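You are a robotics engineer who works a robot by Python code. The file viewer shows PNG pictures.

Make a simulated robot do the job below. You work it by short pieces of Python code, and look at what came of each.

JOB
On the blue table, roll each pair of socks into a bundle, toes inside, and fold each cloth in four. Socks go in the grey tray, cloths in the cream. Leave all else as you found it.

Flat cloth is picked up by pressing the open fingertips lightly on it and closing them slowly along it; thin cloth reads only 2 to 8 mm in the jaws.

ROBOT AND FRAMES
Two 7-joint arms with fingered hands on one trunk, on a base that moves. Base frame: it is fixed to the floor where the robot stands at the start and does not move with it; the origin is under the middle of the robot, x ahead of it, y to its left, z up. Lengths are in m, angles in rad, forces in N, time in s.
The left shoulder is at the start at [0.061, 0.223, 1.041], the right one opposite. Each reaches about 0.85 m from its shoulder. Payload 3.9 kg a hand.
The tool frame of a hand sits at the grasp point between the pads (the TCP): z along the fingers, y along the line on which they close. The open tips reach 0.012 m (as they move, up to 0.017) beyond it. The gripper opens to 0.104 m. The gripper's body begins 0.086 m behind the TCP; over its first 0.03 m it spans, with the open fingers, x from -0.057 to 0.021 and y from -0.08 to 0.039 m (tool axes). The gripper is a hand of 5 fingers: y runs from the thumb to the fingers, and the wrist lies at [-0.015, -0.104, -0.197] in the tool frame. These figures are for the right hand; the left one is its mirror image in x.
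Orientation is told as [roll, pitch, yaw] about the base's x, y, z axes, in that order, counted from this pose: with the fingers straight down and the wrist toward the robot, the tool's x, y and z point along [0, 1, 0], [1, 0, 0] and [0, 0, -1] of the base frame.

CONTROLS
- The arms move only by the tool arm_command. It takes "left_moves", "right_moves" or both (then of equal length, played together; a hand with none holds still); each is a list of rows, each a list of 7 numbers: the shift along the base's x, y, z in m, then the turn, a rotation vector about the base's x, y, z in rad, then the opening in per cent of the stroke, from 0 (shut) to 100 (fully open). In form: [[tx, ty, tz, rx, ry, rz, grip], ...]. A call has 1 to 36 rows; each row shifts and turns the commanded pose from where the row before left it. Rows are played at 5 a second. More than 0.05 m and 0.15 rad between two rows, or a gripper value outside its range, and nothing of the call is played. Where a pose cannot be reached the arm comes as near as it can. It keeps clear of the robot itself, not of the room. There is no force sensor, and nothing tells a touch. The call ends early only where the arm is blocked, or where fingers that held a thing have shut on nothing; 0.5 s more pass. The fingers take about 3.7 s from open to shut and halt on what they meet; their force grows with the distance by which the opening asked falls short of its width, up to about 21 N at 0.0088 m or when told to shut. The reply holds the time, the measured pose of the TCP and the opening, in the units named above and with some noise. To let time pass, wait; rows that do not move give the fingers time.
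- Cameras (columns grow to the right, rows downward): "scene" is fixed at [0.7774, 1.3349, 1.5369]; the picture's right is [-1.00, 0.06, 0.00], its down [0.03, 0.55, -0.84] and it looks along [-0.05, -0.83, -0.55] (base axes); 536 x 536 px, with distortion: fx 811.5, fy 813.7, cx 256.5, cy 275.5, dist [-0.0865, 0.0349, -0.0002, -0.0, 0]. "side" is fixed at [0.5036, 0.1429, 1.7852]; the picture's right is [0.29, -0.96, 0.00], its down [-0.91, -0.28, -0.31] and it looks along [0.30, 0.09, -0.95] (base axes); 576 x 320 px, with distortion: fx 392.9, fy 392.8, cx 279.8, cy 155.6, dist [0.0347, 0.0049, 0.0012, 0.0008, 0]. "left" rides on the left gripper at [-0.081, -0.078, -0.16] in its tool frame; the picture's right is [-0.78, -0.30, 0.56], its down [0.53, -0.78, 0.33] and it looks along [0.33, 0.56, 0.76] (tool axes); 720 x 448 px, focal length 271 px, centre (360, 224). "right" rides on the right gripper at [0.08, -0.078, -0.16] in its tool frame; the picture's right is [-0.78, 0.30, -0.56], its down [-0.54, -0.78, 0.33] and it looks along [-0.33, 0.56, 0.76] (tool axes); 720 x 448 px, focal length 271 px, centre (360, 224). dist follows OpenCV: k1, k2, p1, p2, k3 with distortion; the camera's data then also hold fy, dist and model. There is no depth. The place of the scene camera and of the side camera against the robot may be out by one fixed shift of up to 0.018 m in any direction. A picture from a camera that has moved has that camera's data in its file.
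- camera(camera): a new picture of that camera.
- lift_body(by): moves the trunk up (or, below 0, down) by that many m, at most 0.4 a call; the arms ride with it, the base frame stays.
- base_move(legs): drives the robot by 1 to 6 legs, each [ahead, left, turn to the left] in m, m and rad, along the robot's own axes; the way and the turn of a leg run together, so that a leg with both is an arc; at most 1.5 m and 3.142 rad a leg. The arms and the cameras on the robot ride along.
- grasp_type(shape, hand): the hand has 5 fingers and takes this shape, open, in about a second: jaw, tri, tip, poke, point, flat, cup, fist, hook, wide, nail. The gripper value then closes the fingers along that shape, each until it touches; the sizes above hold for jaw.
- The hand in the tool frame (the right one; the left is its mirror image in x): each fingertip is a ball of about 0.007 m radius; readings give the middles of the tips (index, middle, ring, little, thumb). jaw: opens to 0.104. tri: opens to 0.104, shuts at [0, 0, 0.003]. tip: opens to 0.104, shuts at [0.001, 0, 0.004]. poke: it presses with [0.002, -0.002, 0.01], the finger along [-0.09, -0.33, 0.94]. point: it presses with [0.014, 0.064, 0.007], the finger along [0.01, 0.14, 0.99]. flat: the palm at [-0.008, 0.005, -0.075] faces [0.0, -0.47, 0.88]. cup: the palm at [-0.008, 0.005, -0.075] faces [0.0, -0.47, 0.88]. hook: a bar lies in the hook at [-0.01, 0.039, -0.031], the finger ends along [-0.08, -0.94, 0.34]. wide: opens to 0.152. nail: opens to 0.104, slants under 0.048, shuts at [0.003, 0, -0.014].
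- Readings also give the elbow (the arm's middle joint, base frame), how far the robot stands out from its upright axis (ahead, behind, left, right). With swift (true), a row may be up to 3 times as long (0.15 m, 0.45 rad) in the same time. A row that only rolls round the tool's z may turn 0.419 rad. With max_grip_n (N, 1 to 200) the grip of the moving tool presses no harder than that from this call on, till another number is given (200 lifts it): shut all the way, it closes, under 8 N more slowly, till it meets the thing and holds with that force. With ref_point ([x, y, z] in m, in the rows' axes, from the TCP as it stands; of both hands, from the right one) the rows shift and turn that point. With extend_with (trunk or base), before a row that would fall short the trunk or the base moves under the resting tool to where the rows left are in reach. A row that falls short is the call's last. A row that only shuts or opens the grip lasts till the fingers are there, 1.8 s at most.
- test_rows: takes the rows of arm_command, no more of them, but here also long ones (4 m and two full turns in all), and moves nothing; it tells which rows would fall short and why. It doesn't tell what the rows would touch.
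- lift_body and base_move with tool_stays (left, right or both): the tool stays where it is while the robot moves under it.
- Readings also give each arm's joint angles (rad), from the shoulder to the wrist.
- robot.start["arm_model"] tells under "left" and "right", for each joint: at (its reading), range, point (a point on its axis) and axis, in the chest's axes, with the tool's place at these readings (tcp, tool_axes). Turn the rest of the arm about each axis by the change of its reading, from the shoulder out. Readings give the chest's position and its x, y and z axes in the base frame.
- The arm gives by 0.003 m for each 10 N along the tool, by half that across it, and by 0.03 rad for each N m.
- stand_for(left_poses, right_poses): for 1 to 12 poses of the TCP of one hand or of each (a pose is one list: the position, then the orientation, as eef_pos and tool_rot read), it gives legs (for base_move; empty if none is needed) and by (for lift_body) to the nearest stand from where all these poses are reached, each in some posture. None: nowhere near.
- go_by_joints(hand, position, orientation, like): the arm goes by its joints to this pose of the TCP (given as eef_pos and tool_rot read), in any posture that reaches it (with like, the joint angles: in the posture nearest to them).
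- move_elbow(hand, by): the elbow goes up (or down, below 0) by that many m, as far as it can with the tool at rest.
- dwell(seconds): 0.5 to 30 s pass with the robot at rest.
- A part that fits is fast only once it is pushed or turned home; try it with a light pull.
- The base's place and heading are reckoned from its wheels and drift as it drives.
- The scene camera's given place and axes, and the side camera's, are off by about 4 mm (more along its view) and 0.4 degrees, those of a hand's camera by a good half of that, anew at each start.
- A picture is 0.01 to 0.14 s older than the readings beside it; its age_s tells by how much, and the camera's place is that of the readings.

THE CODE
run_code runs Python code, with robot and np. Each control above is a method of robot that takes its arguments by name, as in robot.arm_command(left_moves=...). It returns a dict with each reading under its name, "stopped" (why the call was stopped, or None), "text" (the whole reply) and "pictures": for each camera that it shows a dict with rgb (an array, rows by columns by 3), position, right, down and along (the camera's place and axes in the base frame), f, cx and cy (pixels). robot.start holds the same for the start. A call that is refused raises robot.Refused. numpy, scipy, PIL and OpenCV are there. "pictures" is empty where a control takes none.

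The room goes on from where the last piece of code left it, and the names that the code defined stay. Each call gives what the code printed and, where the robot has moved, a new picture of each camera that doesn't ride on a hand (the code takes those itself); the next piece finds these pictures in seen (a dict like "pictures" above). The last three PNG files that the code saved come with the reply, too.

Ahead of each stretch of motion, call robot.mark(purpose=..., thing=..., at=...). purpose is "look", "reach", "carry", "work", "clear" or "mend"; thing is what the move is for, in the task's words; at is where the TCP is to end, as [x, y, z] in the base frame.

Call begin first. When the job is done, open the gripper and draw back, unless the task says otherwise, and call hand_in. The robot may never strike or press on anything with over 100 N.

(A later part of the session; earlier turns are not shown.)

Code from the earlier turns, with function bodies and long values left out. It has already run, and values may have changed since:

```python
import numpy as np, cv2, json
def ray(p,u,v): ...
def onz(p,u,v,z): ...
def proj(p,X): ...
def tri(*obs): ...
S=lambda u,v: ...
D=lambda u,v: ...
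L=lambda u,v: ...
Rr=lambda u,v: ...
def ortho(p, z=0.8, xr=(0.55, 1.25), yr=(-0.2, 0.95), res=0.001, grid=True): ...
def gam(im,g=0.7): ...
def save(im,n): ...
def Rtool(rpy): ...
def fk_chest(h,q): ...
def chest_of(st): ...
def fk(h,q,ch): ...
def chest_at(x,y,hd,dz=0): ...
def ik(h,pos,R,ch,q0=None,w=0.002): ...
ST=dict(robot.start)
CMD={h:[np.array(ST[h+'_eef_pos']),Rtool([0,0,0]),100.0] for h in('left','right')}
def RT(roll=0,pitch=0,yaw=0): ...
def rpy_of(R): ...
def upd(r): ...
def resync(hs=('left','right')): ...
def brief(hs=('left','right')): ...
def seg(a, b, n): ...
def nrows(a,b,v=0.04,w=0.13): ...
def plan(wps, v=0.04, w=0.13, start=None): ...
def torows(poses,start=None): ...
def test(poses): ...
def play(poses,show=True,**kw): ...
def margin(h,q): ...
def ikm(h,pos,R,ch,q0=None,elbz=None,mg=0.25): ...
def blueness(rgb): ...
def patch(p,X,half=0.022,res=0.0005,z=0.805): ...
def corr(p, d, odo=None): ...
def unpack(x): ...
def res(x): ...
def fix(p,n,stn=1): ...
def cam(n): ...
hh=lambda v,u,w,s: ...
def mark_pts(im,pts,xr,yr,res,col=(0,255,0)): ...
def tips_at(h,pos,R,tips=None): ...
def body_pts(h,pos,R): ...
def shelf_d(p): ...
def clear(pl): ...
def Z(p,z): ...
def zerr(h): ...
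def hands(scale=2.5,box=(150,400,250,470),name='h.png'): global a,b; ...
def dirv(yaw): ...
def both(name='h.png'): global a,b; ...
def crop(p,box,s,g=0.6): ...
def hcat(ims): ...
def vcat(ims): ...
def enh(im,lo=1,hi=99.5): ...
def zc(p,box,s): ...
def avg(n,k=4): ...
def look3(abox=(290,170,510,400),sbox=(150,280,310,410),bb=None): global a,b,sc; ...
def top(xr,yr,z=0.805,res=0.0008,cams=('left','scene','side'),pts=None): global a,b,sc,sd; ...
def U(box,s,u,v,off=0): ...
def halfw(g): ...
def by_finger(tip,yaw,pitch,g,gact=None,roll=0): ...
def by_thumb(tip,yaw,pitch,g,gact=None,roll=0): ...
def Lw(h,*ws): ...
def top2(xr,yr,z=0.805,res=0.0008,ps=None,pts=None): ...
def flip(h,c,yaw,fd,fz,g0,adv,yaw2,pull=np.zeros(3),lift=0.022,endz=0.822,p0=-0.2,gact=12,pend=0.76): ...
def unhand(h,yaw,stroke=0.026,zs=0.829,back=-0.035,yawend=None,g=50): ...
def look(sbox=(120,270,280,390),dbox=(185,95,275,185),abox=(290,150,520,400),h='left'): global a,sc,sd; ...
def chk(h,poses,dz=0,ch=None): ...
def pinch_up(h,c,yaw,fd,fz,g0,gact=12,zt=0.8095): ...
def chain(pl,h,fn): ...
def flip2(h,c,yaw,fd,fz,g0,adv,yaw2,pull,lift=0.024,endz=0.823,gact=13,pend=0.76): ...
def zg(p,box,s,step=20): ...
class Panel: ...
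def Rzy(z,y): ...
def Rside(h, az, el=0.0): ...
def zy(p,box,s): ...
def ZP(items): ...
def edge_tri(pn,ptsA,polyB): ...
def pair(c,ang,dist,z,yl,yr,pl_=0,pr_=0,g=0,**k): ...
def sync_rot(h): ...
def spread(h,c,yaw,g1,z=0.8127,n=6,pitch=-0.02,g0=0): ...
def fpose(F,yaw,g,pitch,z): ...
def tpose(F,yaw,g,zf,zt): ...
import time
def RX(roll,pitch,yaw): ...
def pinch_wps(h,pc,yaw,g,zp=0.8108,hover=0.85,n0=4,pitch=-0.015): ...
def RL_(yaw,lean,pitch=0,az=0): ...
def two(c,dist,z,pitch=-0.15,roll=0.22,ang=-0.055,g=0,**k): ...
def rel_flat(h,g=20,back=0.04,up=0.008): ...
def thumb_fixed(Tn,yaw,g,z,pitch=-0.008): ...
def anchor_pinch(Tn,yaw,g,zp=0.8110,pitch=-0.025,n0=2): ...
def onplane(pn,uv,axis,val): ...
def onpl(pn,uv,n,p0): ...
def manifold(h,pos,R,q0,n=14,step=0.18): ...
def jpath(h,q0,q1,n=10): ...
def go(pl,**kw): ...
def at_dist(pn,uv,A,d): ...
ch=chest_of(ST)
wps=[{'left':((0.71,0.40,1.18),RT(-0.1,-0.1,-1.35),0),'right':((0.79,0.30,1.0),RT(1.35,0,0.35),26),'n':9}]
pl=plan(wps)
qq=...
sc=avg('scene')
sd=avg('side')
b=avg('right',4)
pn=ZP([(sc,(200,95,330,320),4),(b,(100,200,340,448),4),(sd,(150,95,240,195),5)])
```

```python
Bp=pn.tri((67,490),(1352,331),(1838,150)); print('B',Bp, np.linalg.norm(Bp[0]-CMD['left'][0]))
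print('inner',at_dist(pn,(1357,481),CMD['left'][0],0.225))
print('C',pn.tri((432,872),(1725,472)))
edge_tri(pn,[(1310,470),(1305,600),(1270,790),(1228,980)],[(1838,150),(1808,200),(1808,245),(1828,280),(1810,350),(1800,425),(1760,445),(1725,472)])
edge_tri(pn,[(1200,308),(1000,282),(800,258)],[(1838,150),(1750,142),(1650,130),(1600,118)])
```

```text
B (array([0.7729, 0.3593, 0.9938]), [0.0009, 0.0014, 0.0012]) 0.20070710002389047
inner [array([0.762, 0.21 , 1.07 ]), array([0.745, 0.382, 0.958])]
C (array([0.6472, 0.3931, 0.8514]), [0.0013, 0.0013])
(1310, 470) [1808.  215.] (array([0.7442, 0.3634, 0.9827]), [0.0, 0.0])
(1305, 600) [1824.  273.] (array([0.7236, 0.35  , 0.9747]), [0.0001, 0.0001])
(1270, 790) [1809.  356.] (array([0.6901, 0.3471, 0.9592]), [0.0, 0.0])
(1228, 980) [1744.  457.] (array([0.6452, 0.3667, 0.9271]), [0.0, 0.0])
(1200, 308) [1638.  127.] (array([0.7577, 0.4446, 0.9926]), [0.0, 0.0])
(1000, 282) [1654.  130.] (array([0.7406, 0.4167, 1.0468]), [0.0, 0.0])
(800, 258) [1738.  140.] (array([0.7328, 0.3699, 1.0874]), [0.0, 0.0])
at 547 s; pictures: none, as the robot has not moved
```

```python
robot.mark(purpose='reach',thing='white cloth',at=[0.725,0.357,1.0])
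wps=[{'left':((0.72,0.42,1.18),RT(-0.1,-0.1,-2.15),0),'right':((0.765,0.305,1.008),RT(1.35,0,0.68),26),'n':7}]
pl=plan(wps); clear(pl)
go(pl); time.sleep(2.5); sc=avg('scene'); sd=avg('side'); b=avg('right',3)
save(gam(b['rgb']),'f.png')
pn=ZP([(sc,(200,95,330,320),4),(b,(140,180,400,448),3),(sd,(150,95,250,195),5)])
```

```text
left rows 7 shelf clearance 0.099 at 6 body over table 0.401
right rows 7 shelf clearance 0.044 at 6 body over table 0.161
l [0.7195, 0.4217, 1.1799] [-0.098, -0.099, -2.157] w 0.0011 err mm [-0.5  1.7 -0.1] er [-0.    -0.002 -0.007] q [1.833, 0.611, -1.63, 1.363, 2.506, -1.595, -1.262] elb [0.592, 0.708, 1.322]
r [0.766, 0.3059, 1.0068] [1.354, 0.004, 0.679] w 0.0278 err mm [ 1.   0.9 -1.2] er [ 0.001  0.006 -0.001] q [0.812, 0.377, -0.784, 1.11, 2.142, -1.21, -0.051] elb [0.521, -0.015, 1.047]
t 549.6 stopped None chest [0.2655, 0.3284, 1.2507]
at 552 s; pictures: scene, side, f.png, h.png
```

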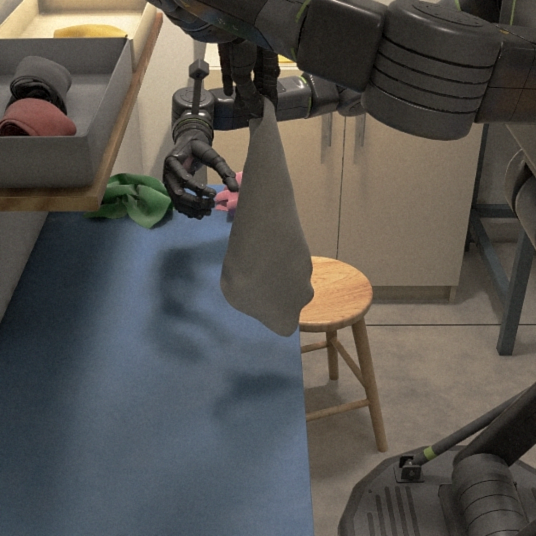

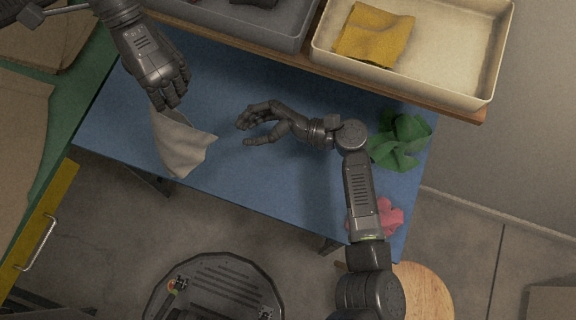

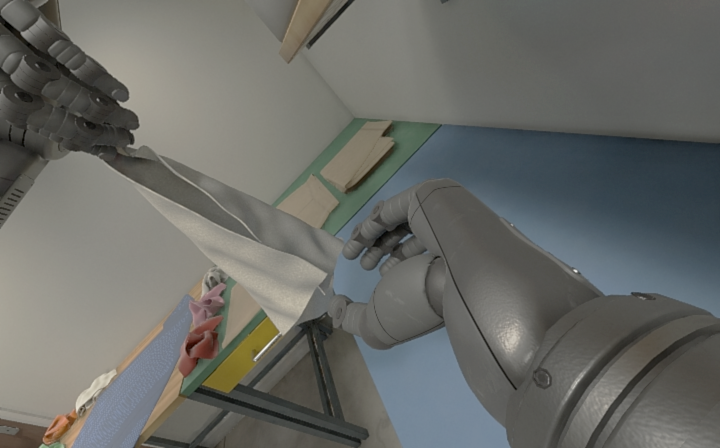

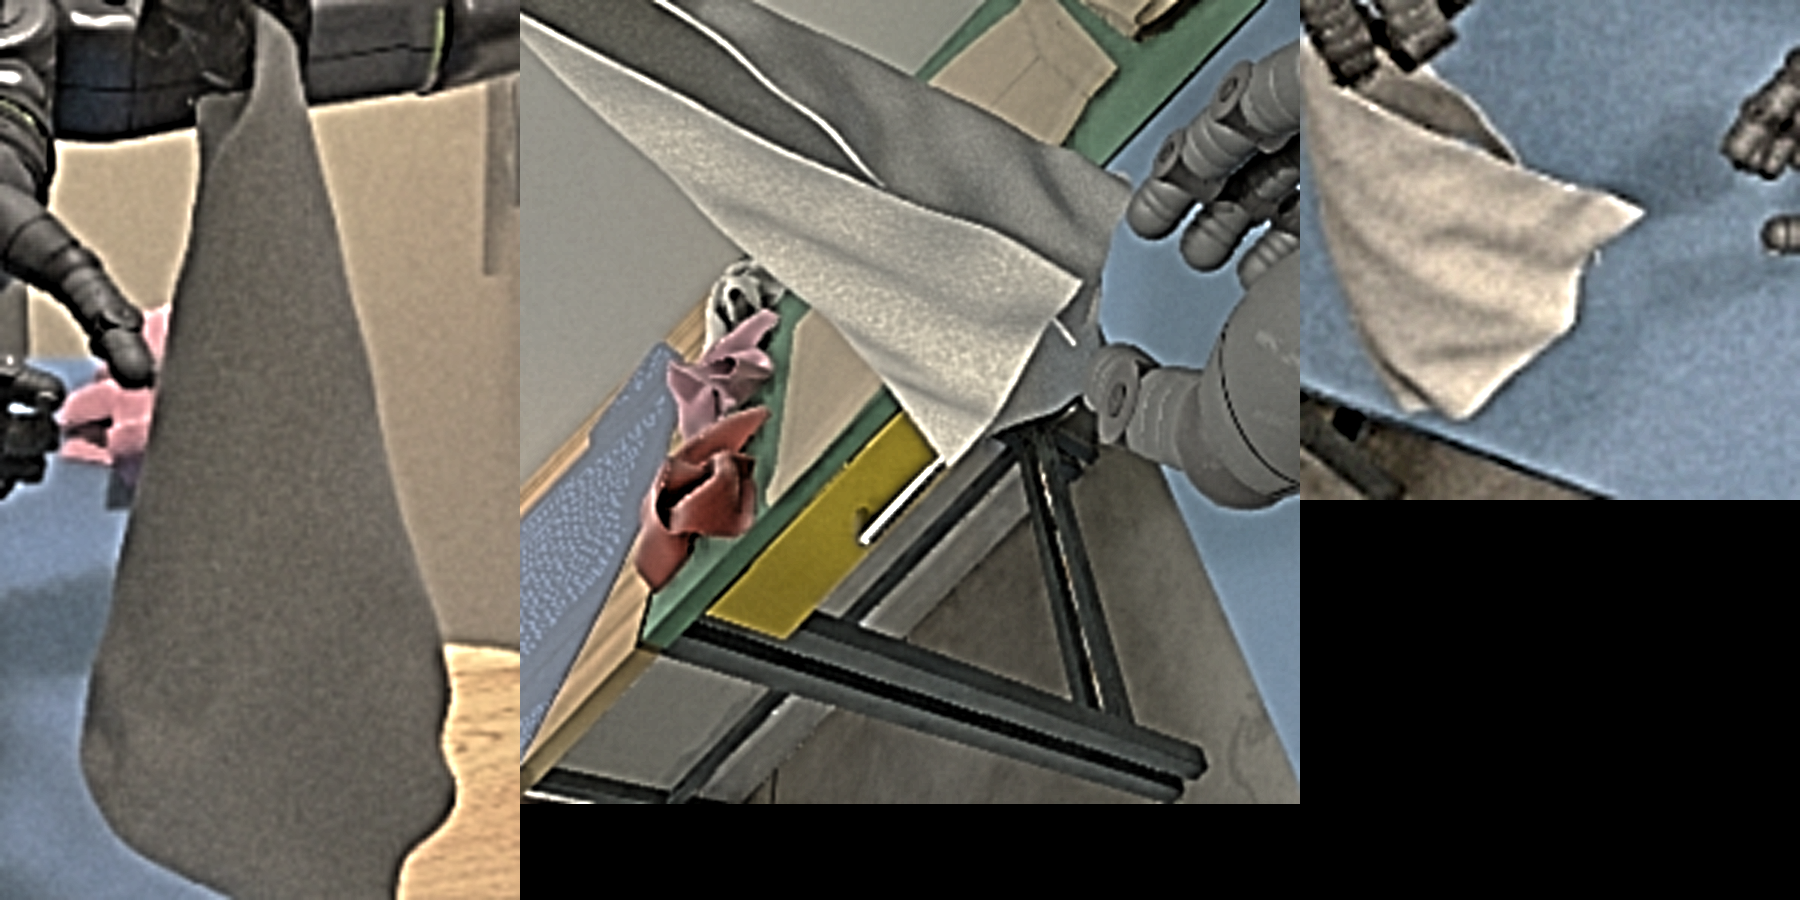

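```python
Bp=pn.tri((1082,283),(1644,212)); print('B',Bp)
print('X',pn.tri((1074,345),(1599,262)))
edge_tri(pn,[(1053,318),(1010,395),(945,462)],[(1644,212),(1600,245),(1580,265),(1575,325),(1500,385),(1465,420)])
edge_tri(pn,[(1040,255),(990,230),(900,200),(750,130)],[(1644,212),(1600,193),(1560,183),(1500,162),(1400,122),(1340,90)])
```

```text
B (array([0.7446, 0.3545, 0.9945]), [0.0008, 0.0008])
X (array([0.7235, 0.3711, 0.9711]), [0.0002, 0.0002])
(1053, 318) [1602.  244.] (array([0.7277, 0.3687, 0.9854]), [0.0001, 0.0001])
(1010, 395) [1576.  312.] (array([0.698 , 0.3713, 0.9759]), [0.0001, 0.0001])
(945, 462) [1480.  405.] (array([0.651 , 0.4015, 0.9572]), [0.0, 0.0])
(1040, 255) [1613.  199.] (array([0.7421, 0.3655, 1.0058]), [0.0001, 0.0001])
(990, 230) [1592.  191.] (array([0.7381, 0.3706, 1.021 ]), [0.0, 0.0])
(900, 200) [1568.  185.] (array([0.7297, 0.3725, 1.0467]), [0.0001, 0.0001])
(750, 130) [1505.  164.] (array([0.7184, 0.3857, 1.0867]), [0.0001, 0.0001])
at 552 s; pictures: none, as the robot has not moved
```

```python
R=RT(1.35,0.12,0.75); pc=np.array((0.7355,0.366,1.001))
robot.mark(purpose='reach',thing='white cloth',at=pc.tolist())
pl=plan(Lw('right',((pc-0.035*R[:,2],R,22),2),((pc,R,22),3),((pc,R,0),6),((pc,R,0),1))); clear(pl)
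go(pl); b=avg('right',3); sd=avg('side')
pn=ZP([(b,(230,160,450,380),4),(sd,(150,95,250,195),6)])
```

```text
right rows 12 shelf clearance 0.028 at 1 body over table 0.159
r [0.7365, 0.3673, 1.0005] [1.354, 0.122, 0.745] w 0.0005 err mm [ 1.   1.3 -0.5] er [ 0.002  0.004 -0.005] q [0.838, 0.318, -0.908, 1.183, 2.08, -1.136, 0.113] elb [0.53, 0.005, 1.048]
t 557.4 stopped None chest [0.2654, 0.3287, 1.2504]
at 559 s; pictures: scene, side, h.png
```

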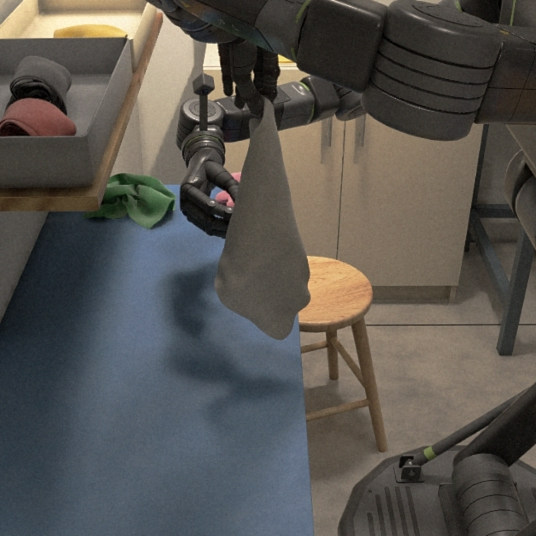

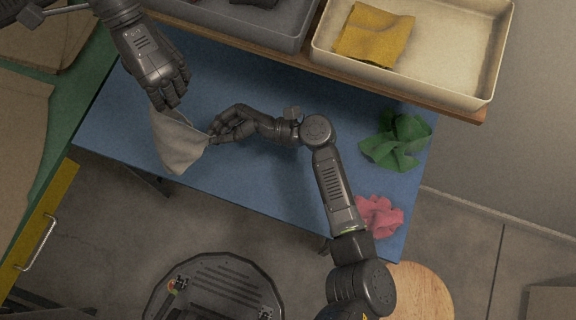

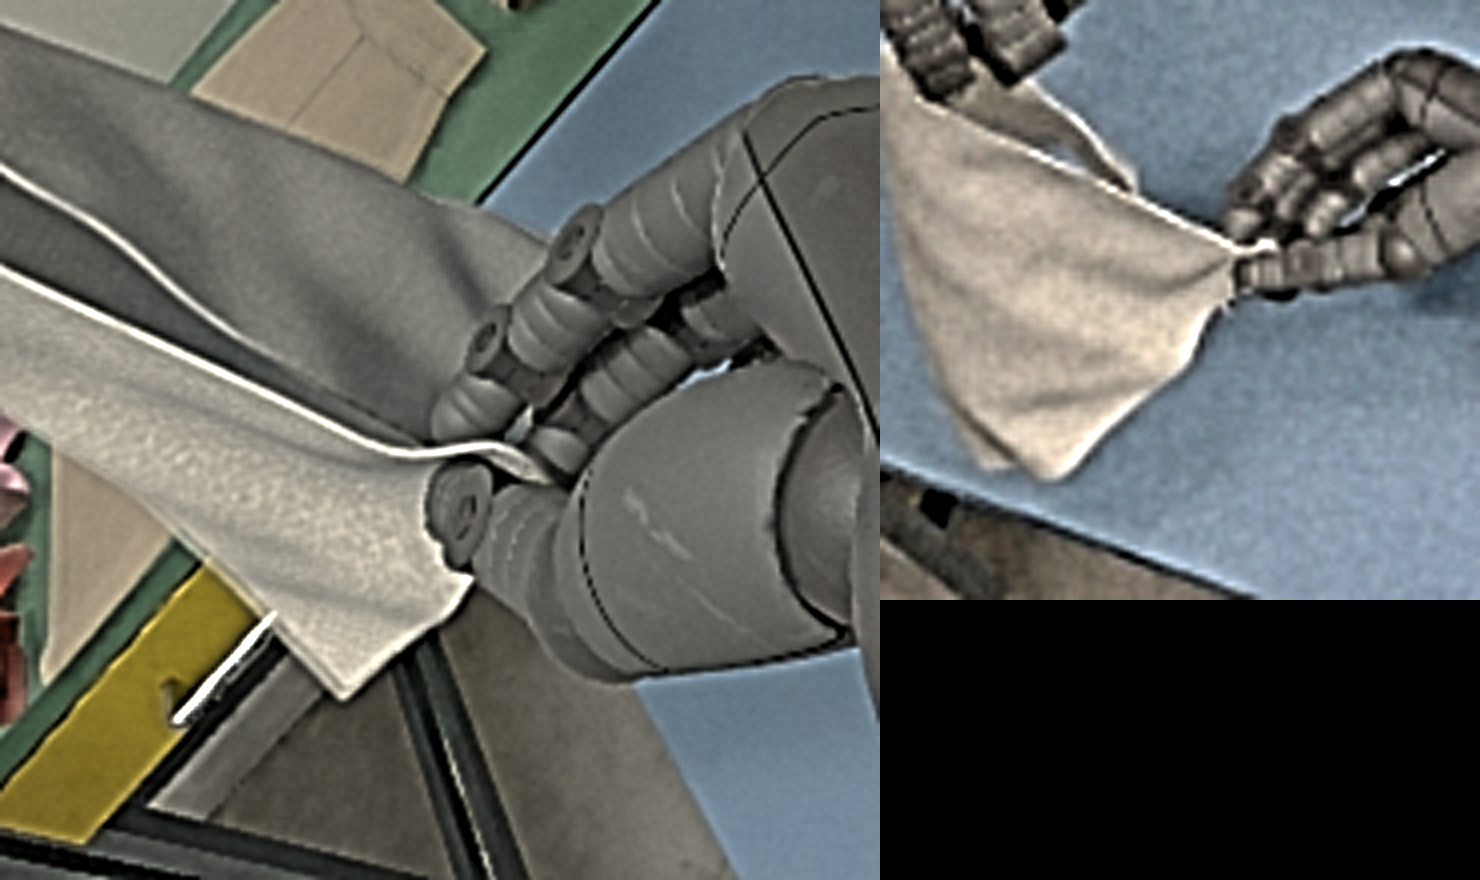

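```python
robot.mark(purpose='work',thing='white cloth',at=[0.74,0.235,1.14])
wps=[{'left':((0.725,0.425,1.17),RT(-0.1,-0.1,-2.1),0),'right':((0.735,0.29,1.05),RT(0.9,0,0.4),0),'n':4},
     {'left':((0.735,0.425,1.14),RT(-0.1,-0.1,-2.05),0),'right':((0.735,0.232,1.14),RT(0.15,-0.1,0),0),'n':6}]
pl=plan(wps); clear(pl); print([round(float(np.linalg.norm(l_[0]-r_[0])),3) for l_,r_ in zip(pl['left'],pl['right'])])
go(pl); time.sleep(2); sc=avg('scene'); sd=avg('side'); both()
```

```text
left rows 12 shelf clearance 0.068 at 11 body over table 0.361
right rows 12 shelf clearance 0.044 at 0 body over table 0.174
[0.182, 0.178, 0.177, 0.178, 0.181, 0.177, 0.174, 0.174, 0.176, 0.18, 0.186, 0.193]
l [0.7343, 0.427, 1.1391] [-0.094, -0.101, -2.058] w 0.0011 err mm [-0.7  2.  -0.9] er [-0.004 -0.005 -0.007] q [1.782, 0.644, -1.676, 1.377, 2.468, -1.487, -1.267] elb [0.59, 0.717, 1.305]
r [0.7355, 0.2326, 1.1396] [0.154, -0.098, -0.002] w 0.0005 err mm [ 0.5  0.6 -0.4] er [ 0.004  0.002 -0.002] q [1.445, 0.654, -1.169, 2.147, 0.946, -1.606, 1.351] elb [0.553, -0.094, 1.224]
t 561.8 stopped None chest [0.2651, 0.3288, 1.2504]
at 564 s; pictures: scene, side, h.png
```

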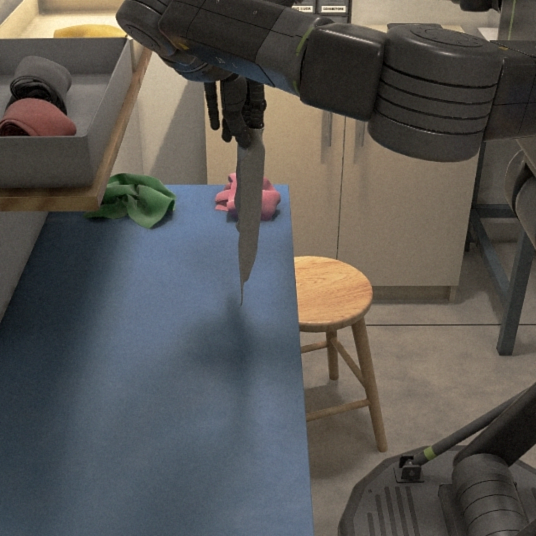

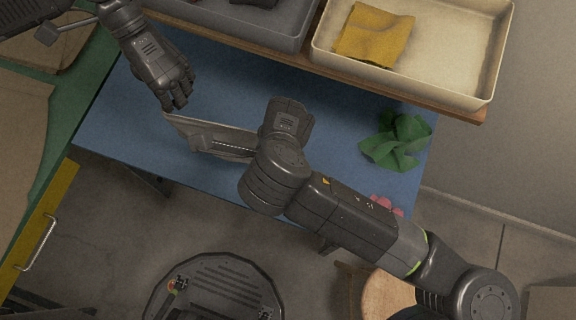

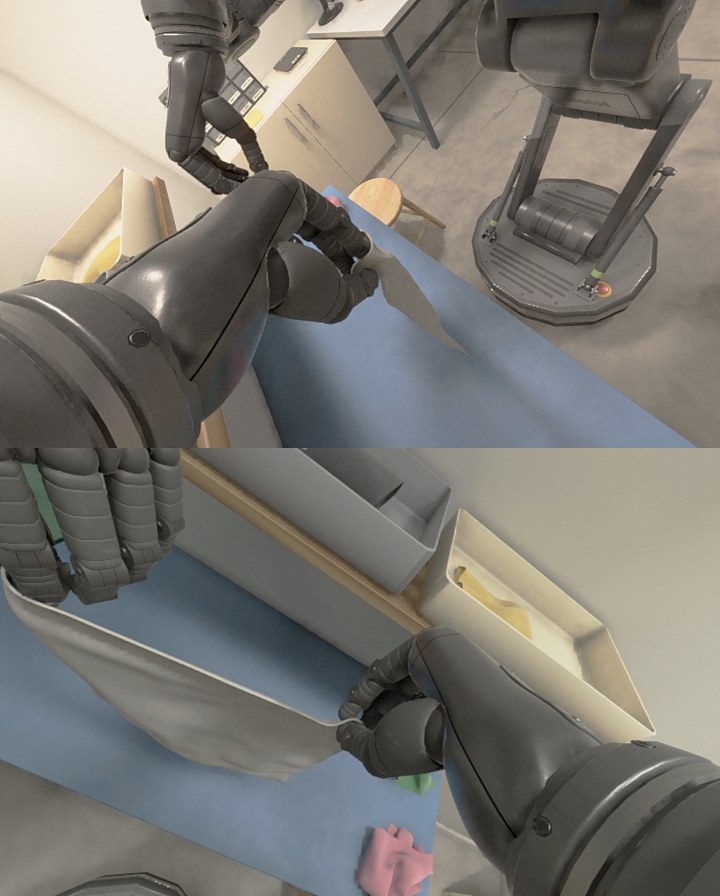

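```python
a=avg('left',4); b=avg('right',4)
pn=ZP([(b,(0,90,380,350),3),(sc,(215,100,285,315),4),(sd,(150,80,270,175),4)])
save(zy(a,(320,200,490,370),6),'f.png')
```

```text
at 564 s; pictures: h.png, f.png
```

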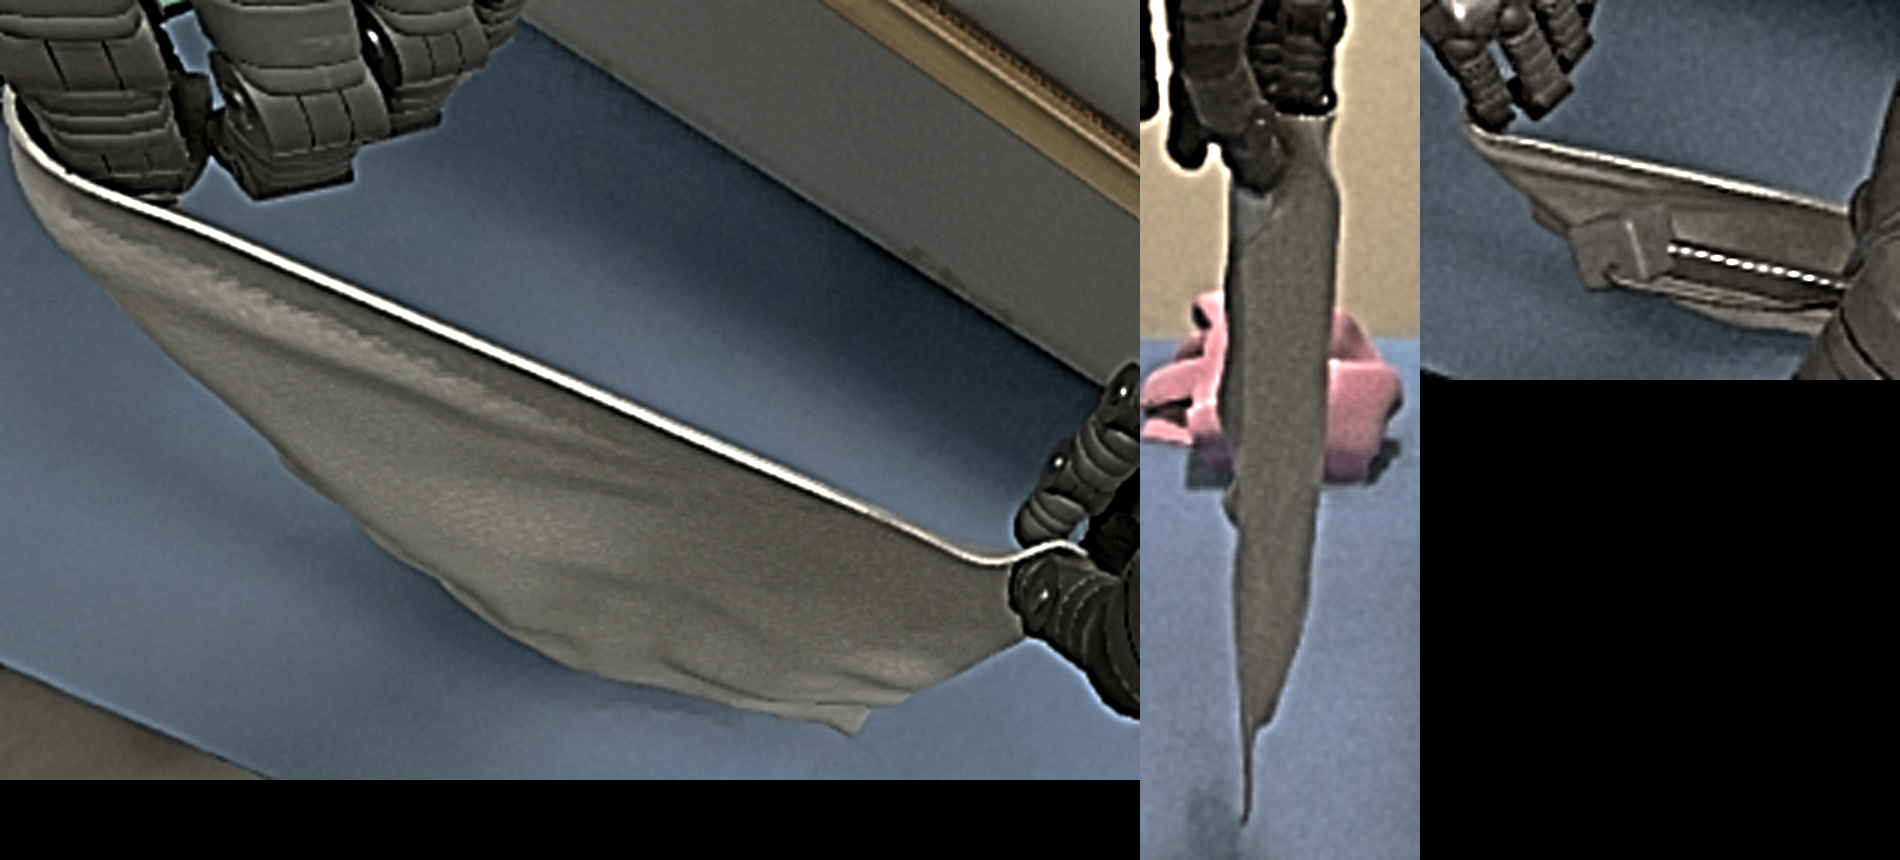

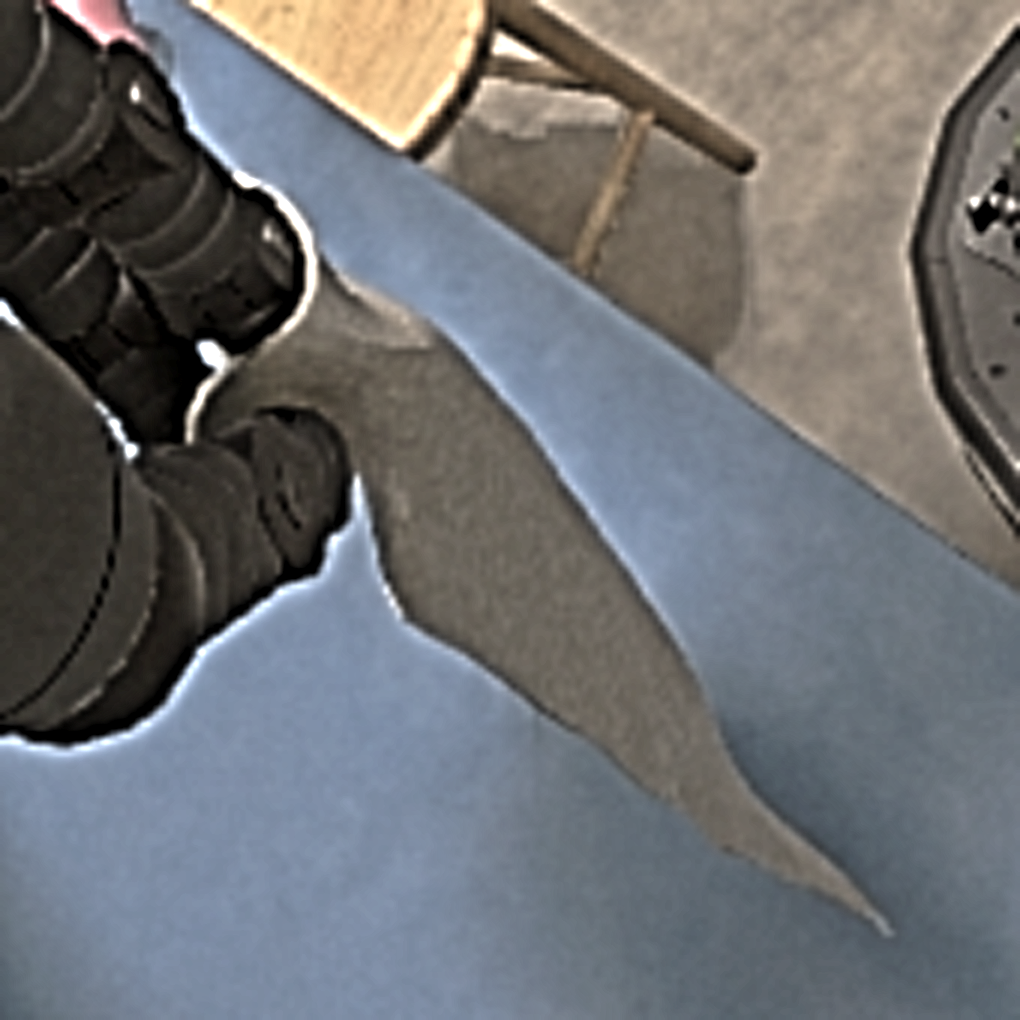

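```python
yc=0.33; xe=0.634+0.057*yc; print(xe)
w1=[{'left':((0.70,0.43,1.12),RT(-0.15,-0.1,-1.0),0),'right':((0.695,0.232,1.12),RT(0.2,-0.12,-0.03),0),'n':7},
    two((0.66,yc),0.203,1.08,n=7)]
pl=plan(w1); clear(pl); print(robot.test_rows(**torows(pl))['text'][:300])
w2=[two((0.632,yc),0.203,1.04,n=2),two((0.635,yc),0.203,0.985,n=2),two((0.68,yc),0.203,0.978,n=2),two((0.73,yc),0.203,0.955,n=2),two((0.78,yc),0.203,0.915,pitch=-0.22,n=3),two((0.812,yc),0.203,0.893,pitch=-0.25,n=2)]
pl2=plan(w1+w2); clear(pl2); print(robot.test_rows(**torows(pl2))['text'][:300])
w3=[two((0.768,yc),0.203,0.903,pitch=-0.3,n=2),two((0.713,yc),0.203,0.875,pitch=-0.42,n=2),two((0.671,yc),0.204,0.834,pitch=-0.54,n=2),two((0.640,yc),0.205,0.821,pitch=-0.58,n=2),two((0.595,yc),0.205,0.825,pitch=-0.58,n=2)]
for w in (w2[1],w3[-2],w3[-1]):
    for h in ('left','right'): chk(h,[w[h][:2]])
```

```text
0.65281
left rows 17 shelf clearance 0.075 at 0 body over table 0.299
right rows 17 shelf clearance 0.088 at 0 body over table 0.299
left hand would fall short: row 17 (row 17: joint 4 at its end (1 is at the shoulder); short by 0.005 m and 0.052 rad; the last pose is in reach with the trunk moved by -0.1 m; with extend_with the robot looks for a place from which the rows are in reach)
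left fingertips at the last pose, as now ben
left rows 30 shelf clearance 0.075 at 0 body over table 0.113
right rows 30 shelf clearance 0.088 at 0 body over table 0.113
left hand would fall short: row 17, 18, 19 (row 17: joint 4 at its end (1 is at the shoulder); short by 0.005 m and 0.052 rad; another posture of the arm reaches the last pose; with extend_with the robot looks for a place from which the rows are in reach)
right hand would fall short: row 18, 19 (row
  l [0.641 0.431 0.985] [-0.22 -0.15 -0.05] e 0.007 [ 0.74  0.91 -1.13  2.51  0.33 -1.46  1.44] mg 0.0 elb [0.48 0.79 1.1 ] sh 0.31
  r [0.629 0.229 0.985] [ 0.22 -0.15 -0.05] e 0.0 [ 1.02  0.78 -1.45  2.51  0.3  -1.57  1.67] mg 0.01 elb [ 0.49 -0.12  1.12] sh 0.30
  l [0.646 0.432 0.821] [-0.22 -0.58 -0.05] e 0.0 [ 0.42  0.85 -1.57  2.05  2.23  1.14 -1.14] mg 0.46 elb [0.42 0.78 1.04] sh 0.42
  r [0.634 0.228 0.821] [ 0.22 -0.58 -0.06] e 0.0 [ 0.61  0.71 -1.8   2.02 -0.82 -1.34  2.02] mg 0.49 elb [ 0.43 -0.1   1.03] sh 0.38
  l [0.601 0.432 0.825] [-0.22 -0.58 -0.05] e 0.0 [ 0.33  0.87 -1.59  2.12  2.14  1.22 -1.16] mg 0.39 elb [0.4  0.78 1.04] sh 0.45
  r [0.589 0.228 0.825] [ 0.22 -0.58 -0.06] e 0.0 [ 0.73  0.66 -2.08  2.1  -0.84 -1.56  2.12] mg 0.41 elb [ 0.45 -0.09  1.04] sh 0.35
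at 564 s; pictures: scene, side
```

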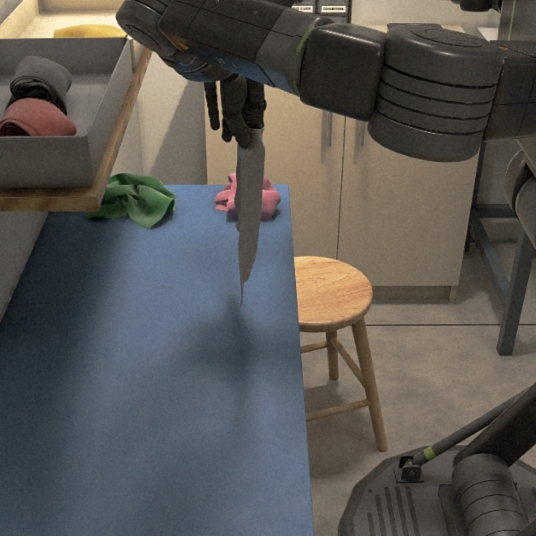

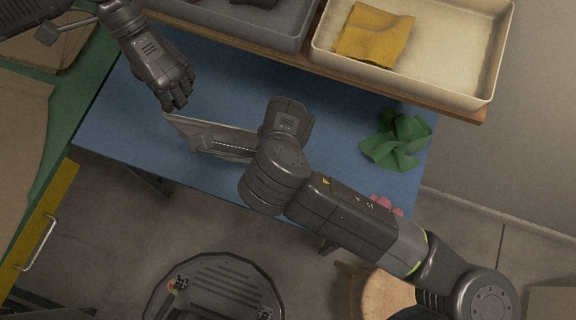

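```python
w1=[{'left':((0.715,0.43,1.11),RT(-0.15,-0.05,-1.0),0),'right':((0.705,0.232,1.11),RT(0.2,-0.05,-0.03),0),'n':7},
    two((0.675,yc),0.203,1.07,pitch=0.03,n=7)]
w2=[two((0.636,yc),0.203,1.04,pitch=0.1,n=2),two((0.636,yc),0.203,0.985,pitch=0.08,n=2),two((0.68,yc),0.203,0.978,pitch=0,n=2),two((0.73,yc),0.203,0.955,pitch=-0.1,n=2),two((0.78,yc),0.203,0.915,pitch=-0.2,n=3),two((0.812,yc),0.203,0.893,pitch=-0.25,n=2)]
pl2=plan(w1+w2); clear(pl2); print(robot.test_rows(**torows(pl2))['text'][:600])
print(ST['trunk travel left (down, up)'])
```

```text
left rows 30 shelf clearance 0.073 at 0 body over table 0.113
right rows 30 shelf clearance 0.087 at 0 body over table 0.113
every row is in reach
left fingertips at the last pose, as now bent (base frame): [[0.825, 0.427, 0.893], [0.825, 0.443, 0.89], [0.822, 0.461, 0.888], [0.823, 0.478, 0.897], [0.812, 0.434, 0.89]]
right fingertips at the last pose, as now bent (base frame): [[0.816, 0.235, 0.893], [0.812, 0.219, 0.888], [0.809, 0.202, 0.887], [0.808, 0.185, 0.896], [0.802, 0.231, 0.89]]
[-0.364, 0.027]
at 564 s; pictures: scene, side
```

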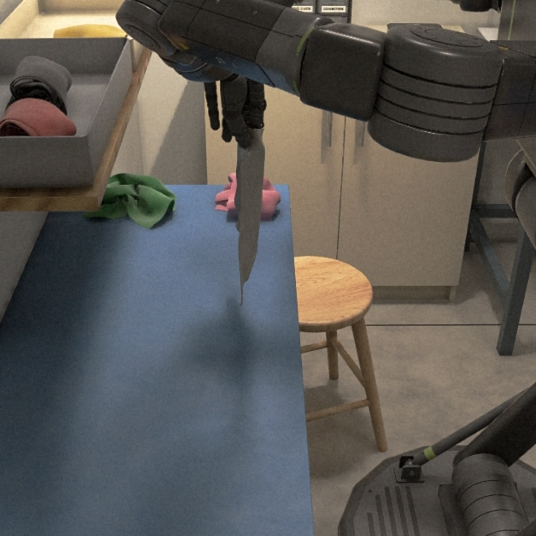

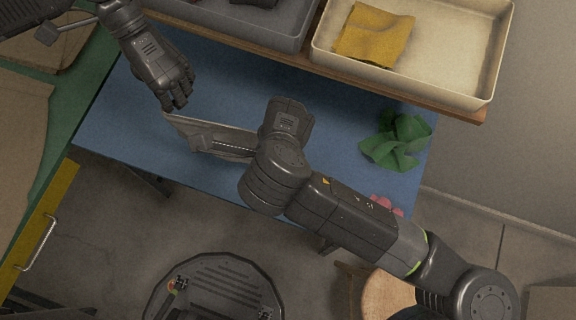

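```python
robot.mark(purpose='work',thing='white cloth',at=[0.636,0.23,1.04])
go(plan(w1+w2[:1])); time.sleep(2); sc=avg('scene'); sd=avg('side'); both()
```

```text
l [0.6406, 0.4337, 1.0405] [-0.216, 0.1, -0.057] w 0.0008 err mm [-1.   2.4  0.5] er [ 0.004 -0.    -0.002] q [2.054, 0.867, -2.147, 2.454, 0.998, -1.052, 1.834] elb [0.529, 0.778, 1.345]
r [0.6318, 0.2291, 1.0401] [0.22, 0.105, -0.058] w 0.0003 err mm [1.4 0.4 0.1] er [ 0.     0.005 -0.003] q [1.223, 0.754, -1.248, 2.417, 0.902, -1.623, 1.62] elb [0.521, -0.118, 1.17]
t 568.6 stopped None chest [0.2637, 0.3284, 1.2505]
at 570 s; pictures: scene, side, h.png
```

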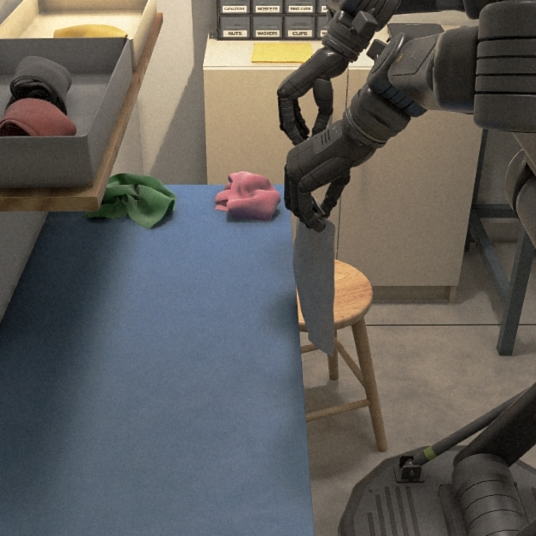

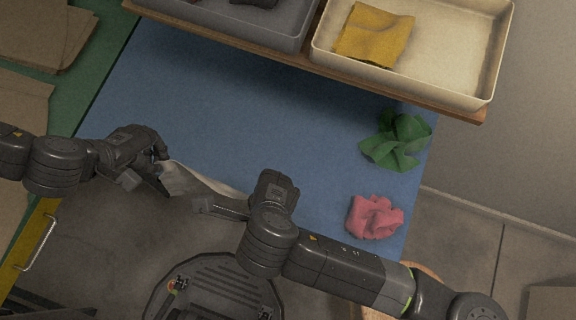

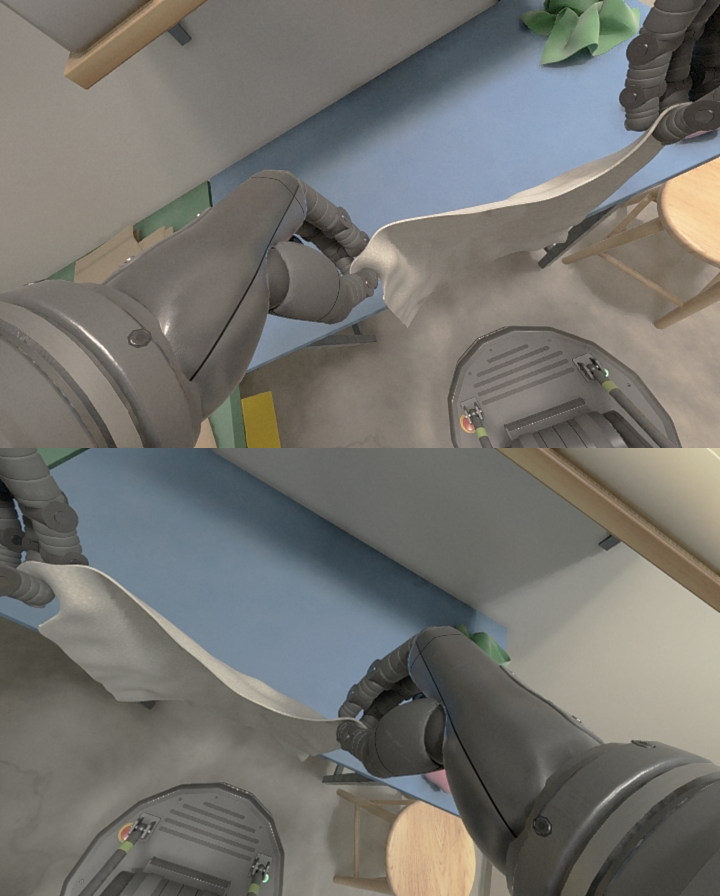

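```python
def twoR(x,dist,z,pitch,n,rl=-0.05,rr=0.28,y=None,g=0):
    w=two((x,yc if y is None else y),dist,z,pitch=pitch,n=n,g=g)
    w['left']=(w['left'][0],RT(rl,pitch,-0.055),g); w['right']=(w['right'][0],RT(rr,pitch,-0.055),g); return w
robot.mark(purpose='work',thing='white cloth',at=[0.80,0.225,0.893])
w2=[twoR(0.636,0.212,0.985,0.08,3),twoR(0.68,0.212,0.978,0,2),twoR(0.73,0.212,0.955,-0.1,2),twoR(0.775,0.212,0.918,-0.2,3),twoR(0.803,0.212,0.893,-0.25,2)]
pl=plan(w2); clear(pl)
go(pl); sc=avg('scene'); sd=avg('side'); both()
```

```text
left rows 12 shelf clearance 0.133 at 7 body over table 0.117
right rows 12 shelf clearance 0.136 at 7 body over table 0.111
l [0.8074, 0.438, 0.8929] [-0.045, -0.25, -0.065] w 0.0008 err mm [-1.4  2.2 -0.1] er [ 0.005 -0.    -0.009] q [1.506, 0.641, -2.142, 1.887, 0.227, -1.023, 1.936] elb [0.593, 0.718, 1.222]
r [0.7983, 0.2252, 0.8926] [0.286, -0.25, -0.054] w 0.0003 err mm [ 1.1  1.  -0.4] er [ 0.006 -0.     0.002] q [0.927, 0.679, -1.415, 1.843, 0.157, -0.955, 1.564] elb [0.498, -0.097, 1.093]
t 573.1 stopped None chest [0.2645, 0.3281, 1.251]
at 574 s; pictures: scene, side, h.png
```

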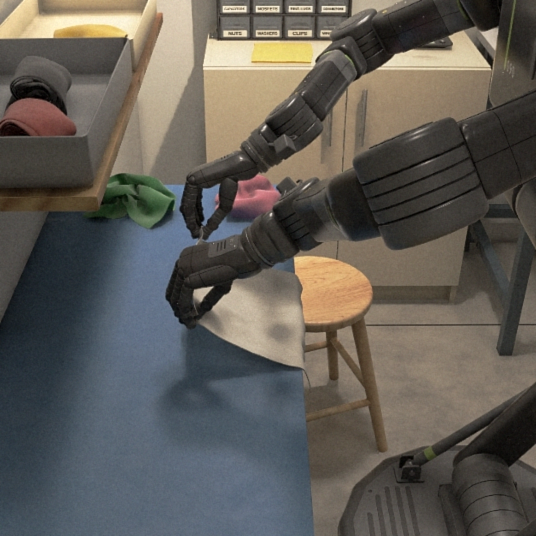

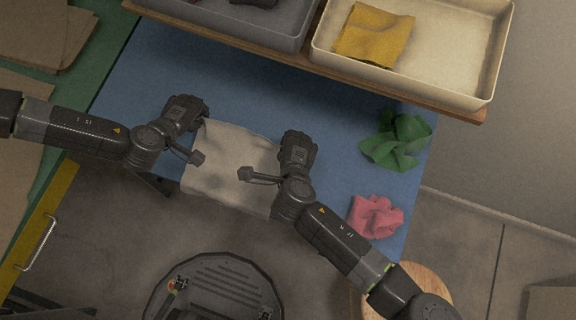

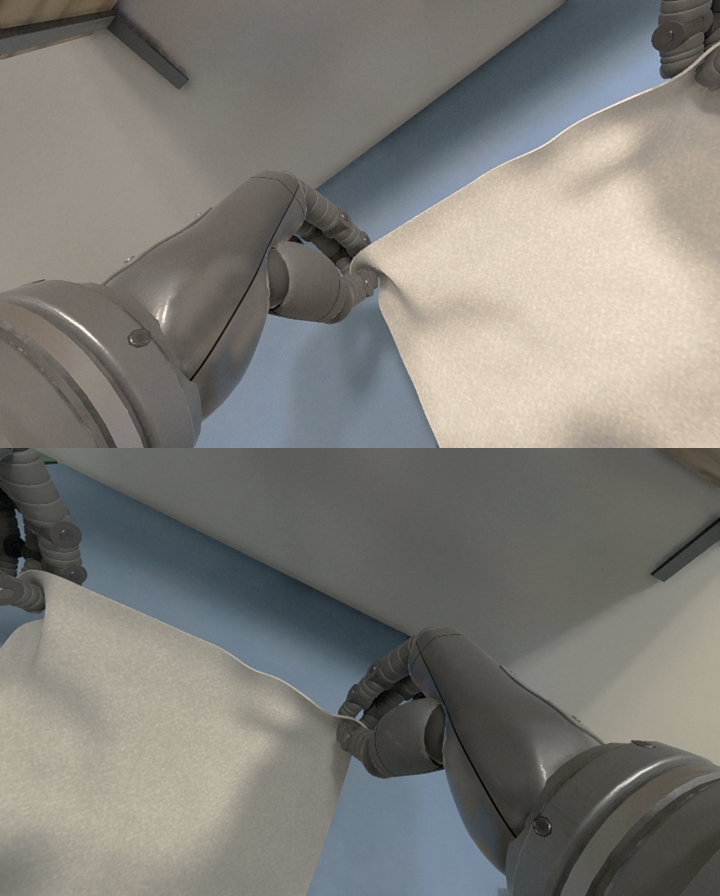

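```python
pn=ZP([(sc,(255,255,335,410),6),(sd,(165,140,300,235),8)])
```

```text
at 574 s; pictures: h.png
```

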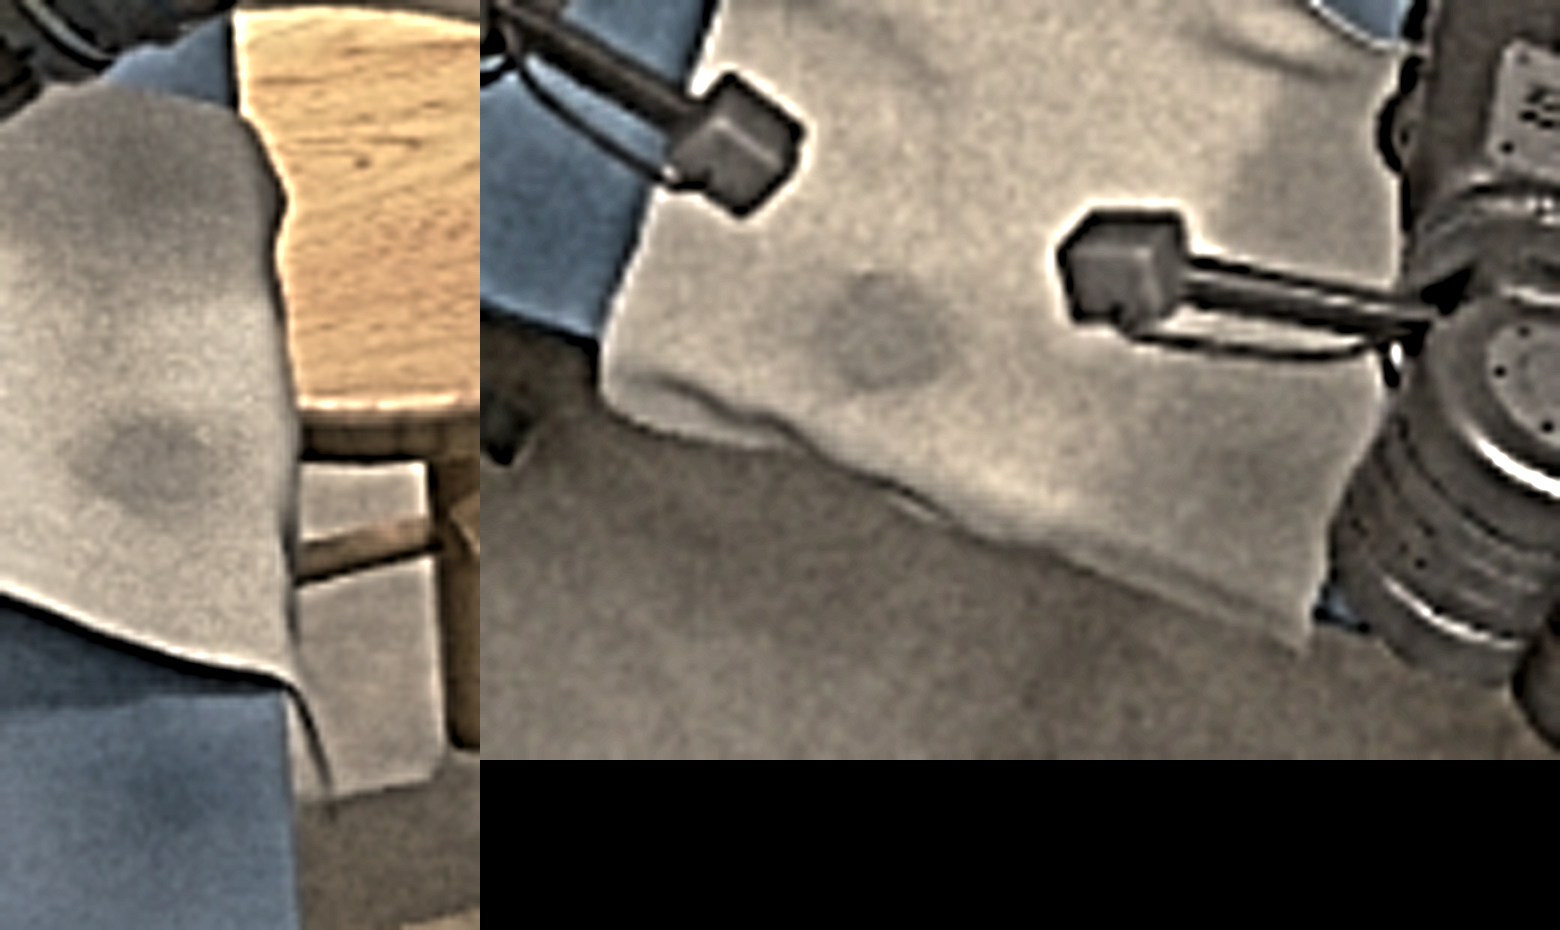

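```python
print('left corner',pn.tri((333,800),(615,410)))
print('edge pt',pn.tri((283,678),(603,345)), pn.z((283,695),0.8005), pn.z((600,345),0.8005))
print('right corner',pn.tri((283,215),(1303,655)), pn.z((1303,655),0.775),pn.z((1303,655),0.79))
print('table edge right', pn.z((1340,622),0.8005), pn.z((232,30),0.8005))
edge_tri(pn,[(200,662),(130,640),(60,610)],[(603,345),(625,280),(660,190),(700,70),(720,0)])
```

```text
left corner (array([0.6454, 0.4575, 0.7646]), [0.0009, 0.0009])
edge pt (array([0.6586, 0.4571, 0.8025]), [0.0009, 0.0009]) [0.6597 0.4605 0.8005] [0.6578 0.4588 0.8005]
right corner (array([0.6338, 0.2172, 0.7695]), [0.0001, 0.0001]) [0.6329 0.2168 0.775 ] [0.631  0.2156 0.79  ]
table edge right [0.6427 0.207  0.8005] [0.6445 0.169  0.8005]
(200, 662) [625. 280.] (array([0.6789, 0.4566, 0.8081]), [0.0002, 0.0002])
(130, 640) [645. 228.] (array([0.6955, 0.4548, 0.8141]), [0.0001, 0.0001])
(60, 610) [665. 175.] (array([0.7118, 0.4527, 0.822 ]), [0.0002, 0.0002])
at 574 s; pictures: none, as the robot has not moved
```

```python
robot.mark(purpose='work',thing='white cloth',at=[0.636,0.228,0.821])
w3=[twoR(0.829,0.212,0.862,-0.3,2),twoR(0.775,0.212,0.895,-0.33,3),twoR(0.715,0.212,0.875,-0.42,3,y=0.332),twoR(0.673,0.212,0.836,-0.52,3,y=0.334,rl=-0.1,rr=0.25)]
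pl=plan(w3); clear(pl)
go(pl); sc=avg('scene'); sd=avg('side'); both()
pn=ZP([(sc,(215,255,335,410),6),(sd,(165,120,300,235),8)]); save(gam(np.vstack([a['rgb'],b['rgb']])),'f.png')
```

```text
left rows 11 shelf clearance 0.147 at 0 body over table 0.058
right rows 11 shelf clearance 0.152 at 0 body over table 0.055
l [0.6785, 0.4424, 0.8367] [-0.096, -0.52, -0.061] w 0.0008 err mm [-0.3  2.6  0.7] er [ 0.003 -0.    -0.004] q [1.051, 0.719, -2.171, 2.087, -0.532, -1.452, 2.149] elb [0.54, 0.742, 1.112]
r [0.6675, 0.2291, 0.8365] [0.257, -0.517, -0.054] w 0.0003 err mm [0.3 0.9 0.5] er [0.006 0.003 0.004] q [0.496, 0.74, -1.503, 2.044, -0.691, -1.131, 1.864] elb [0.404, -0.108, 1.026]
t 576.9 stopped None chest [0.2631, 0.3283, 1.2503]
at 577 s; pictures: scene, side, h.png, f.png
```

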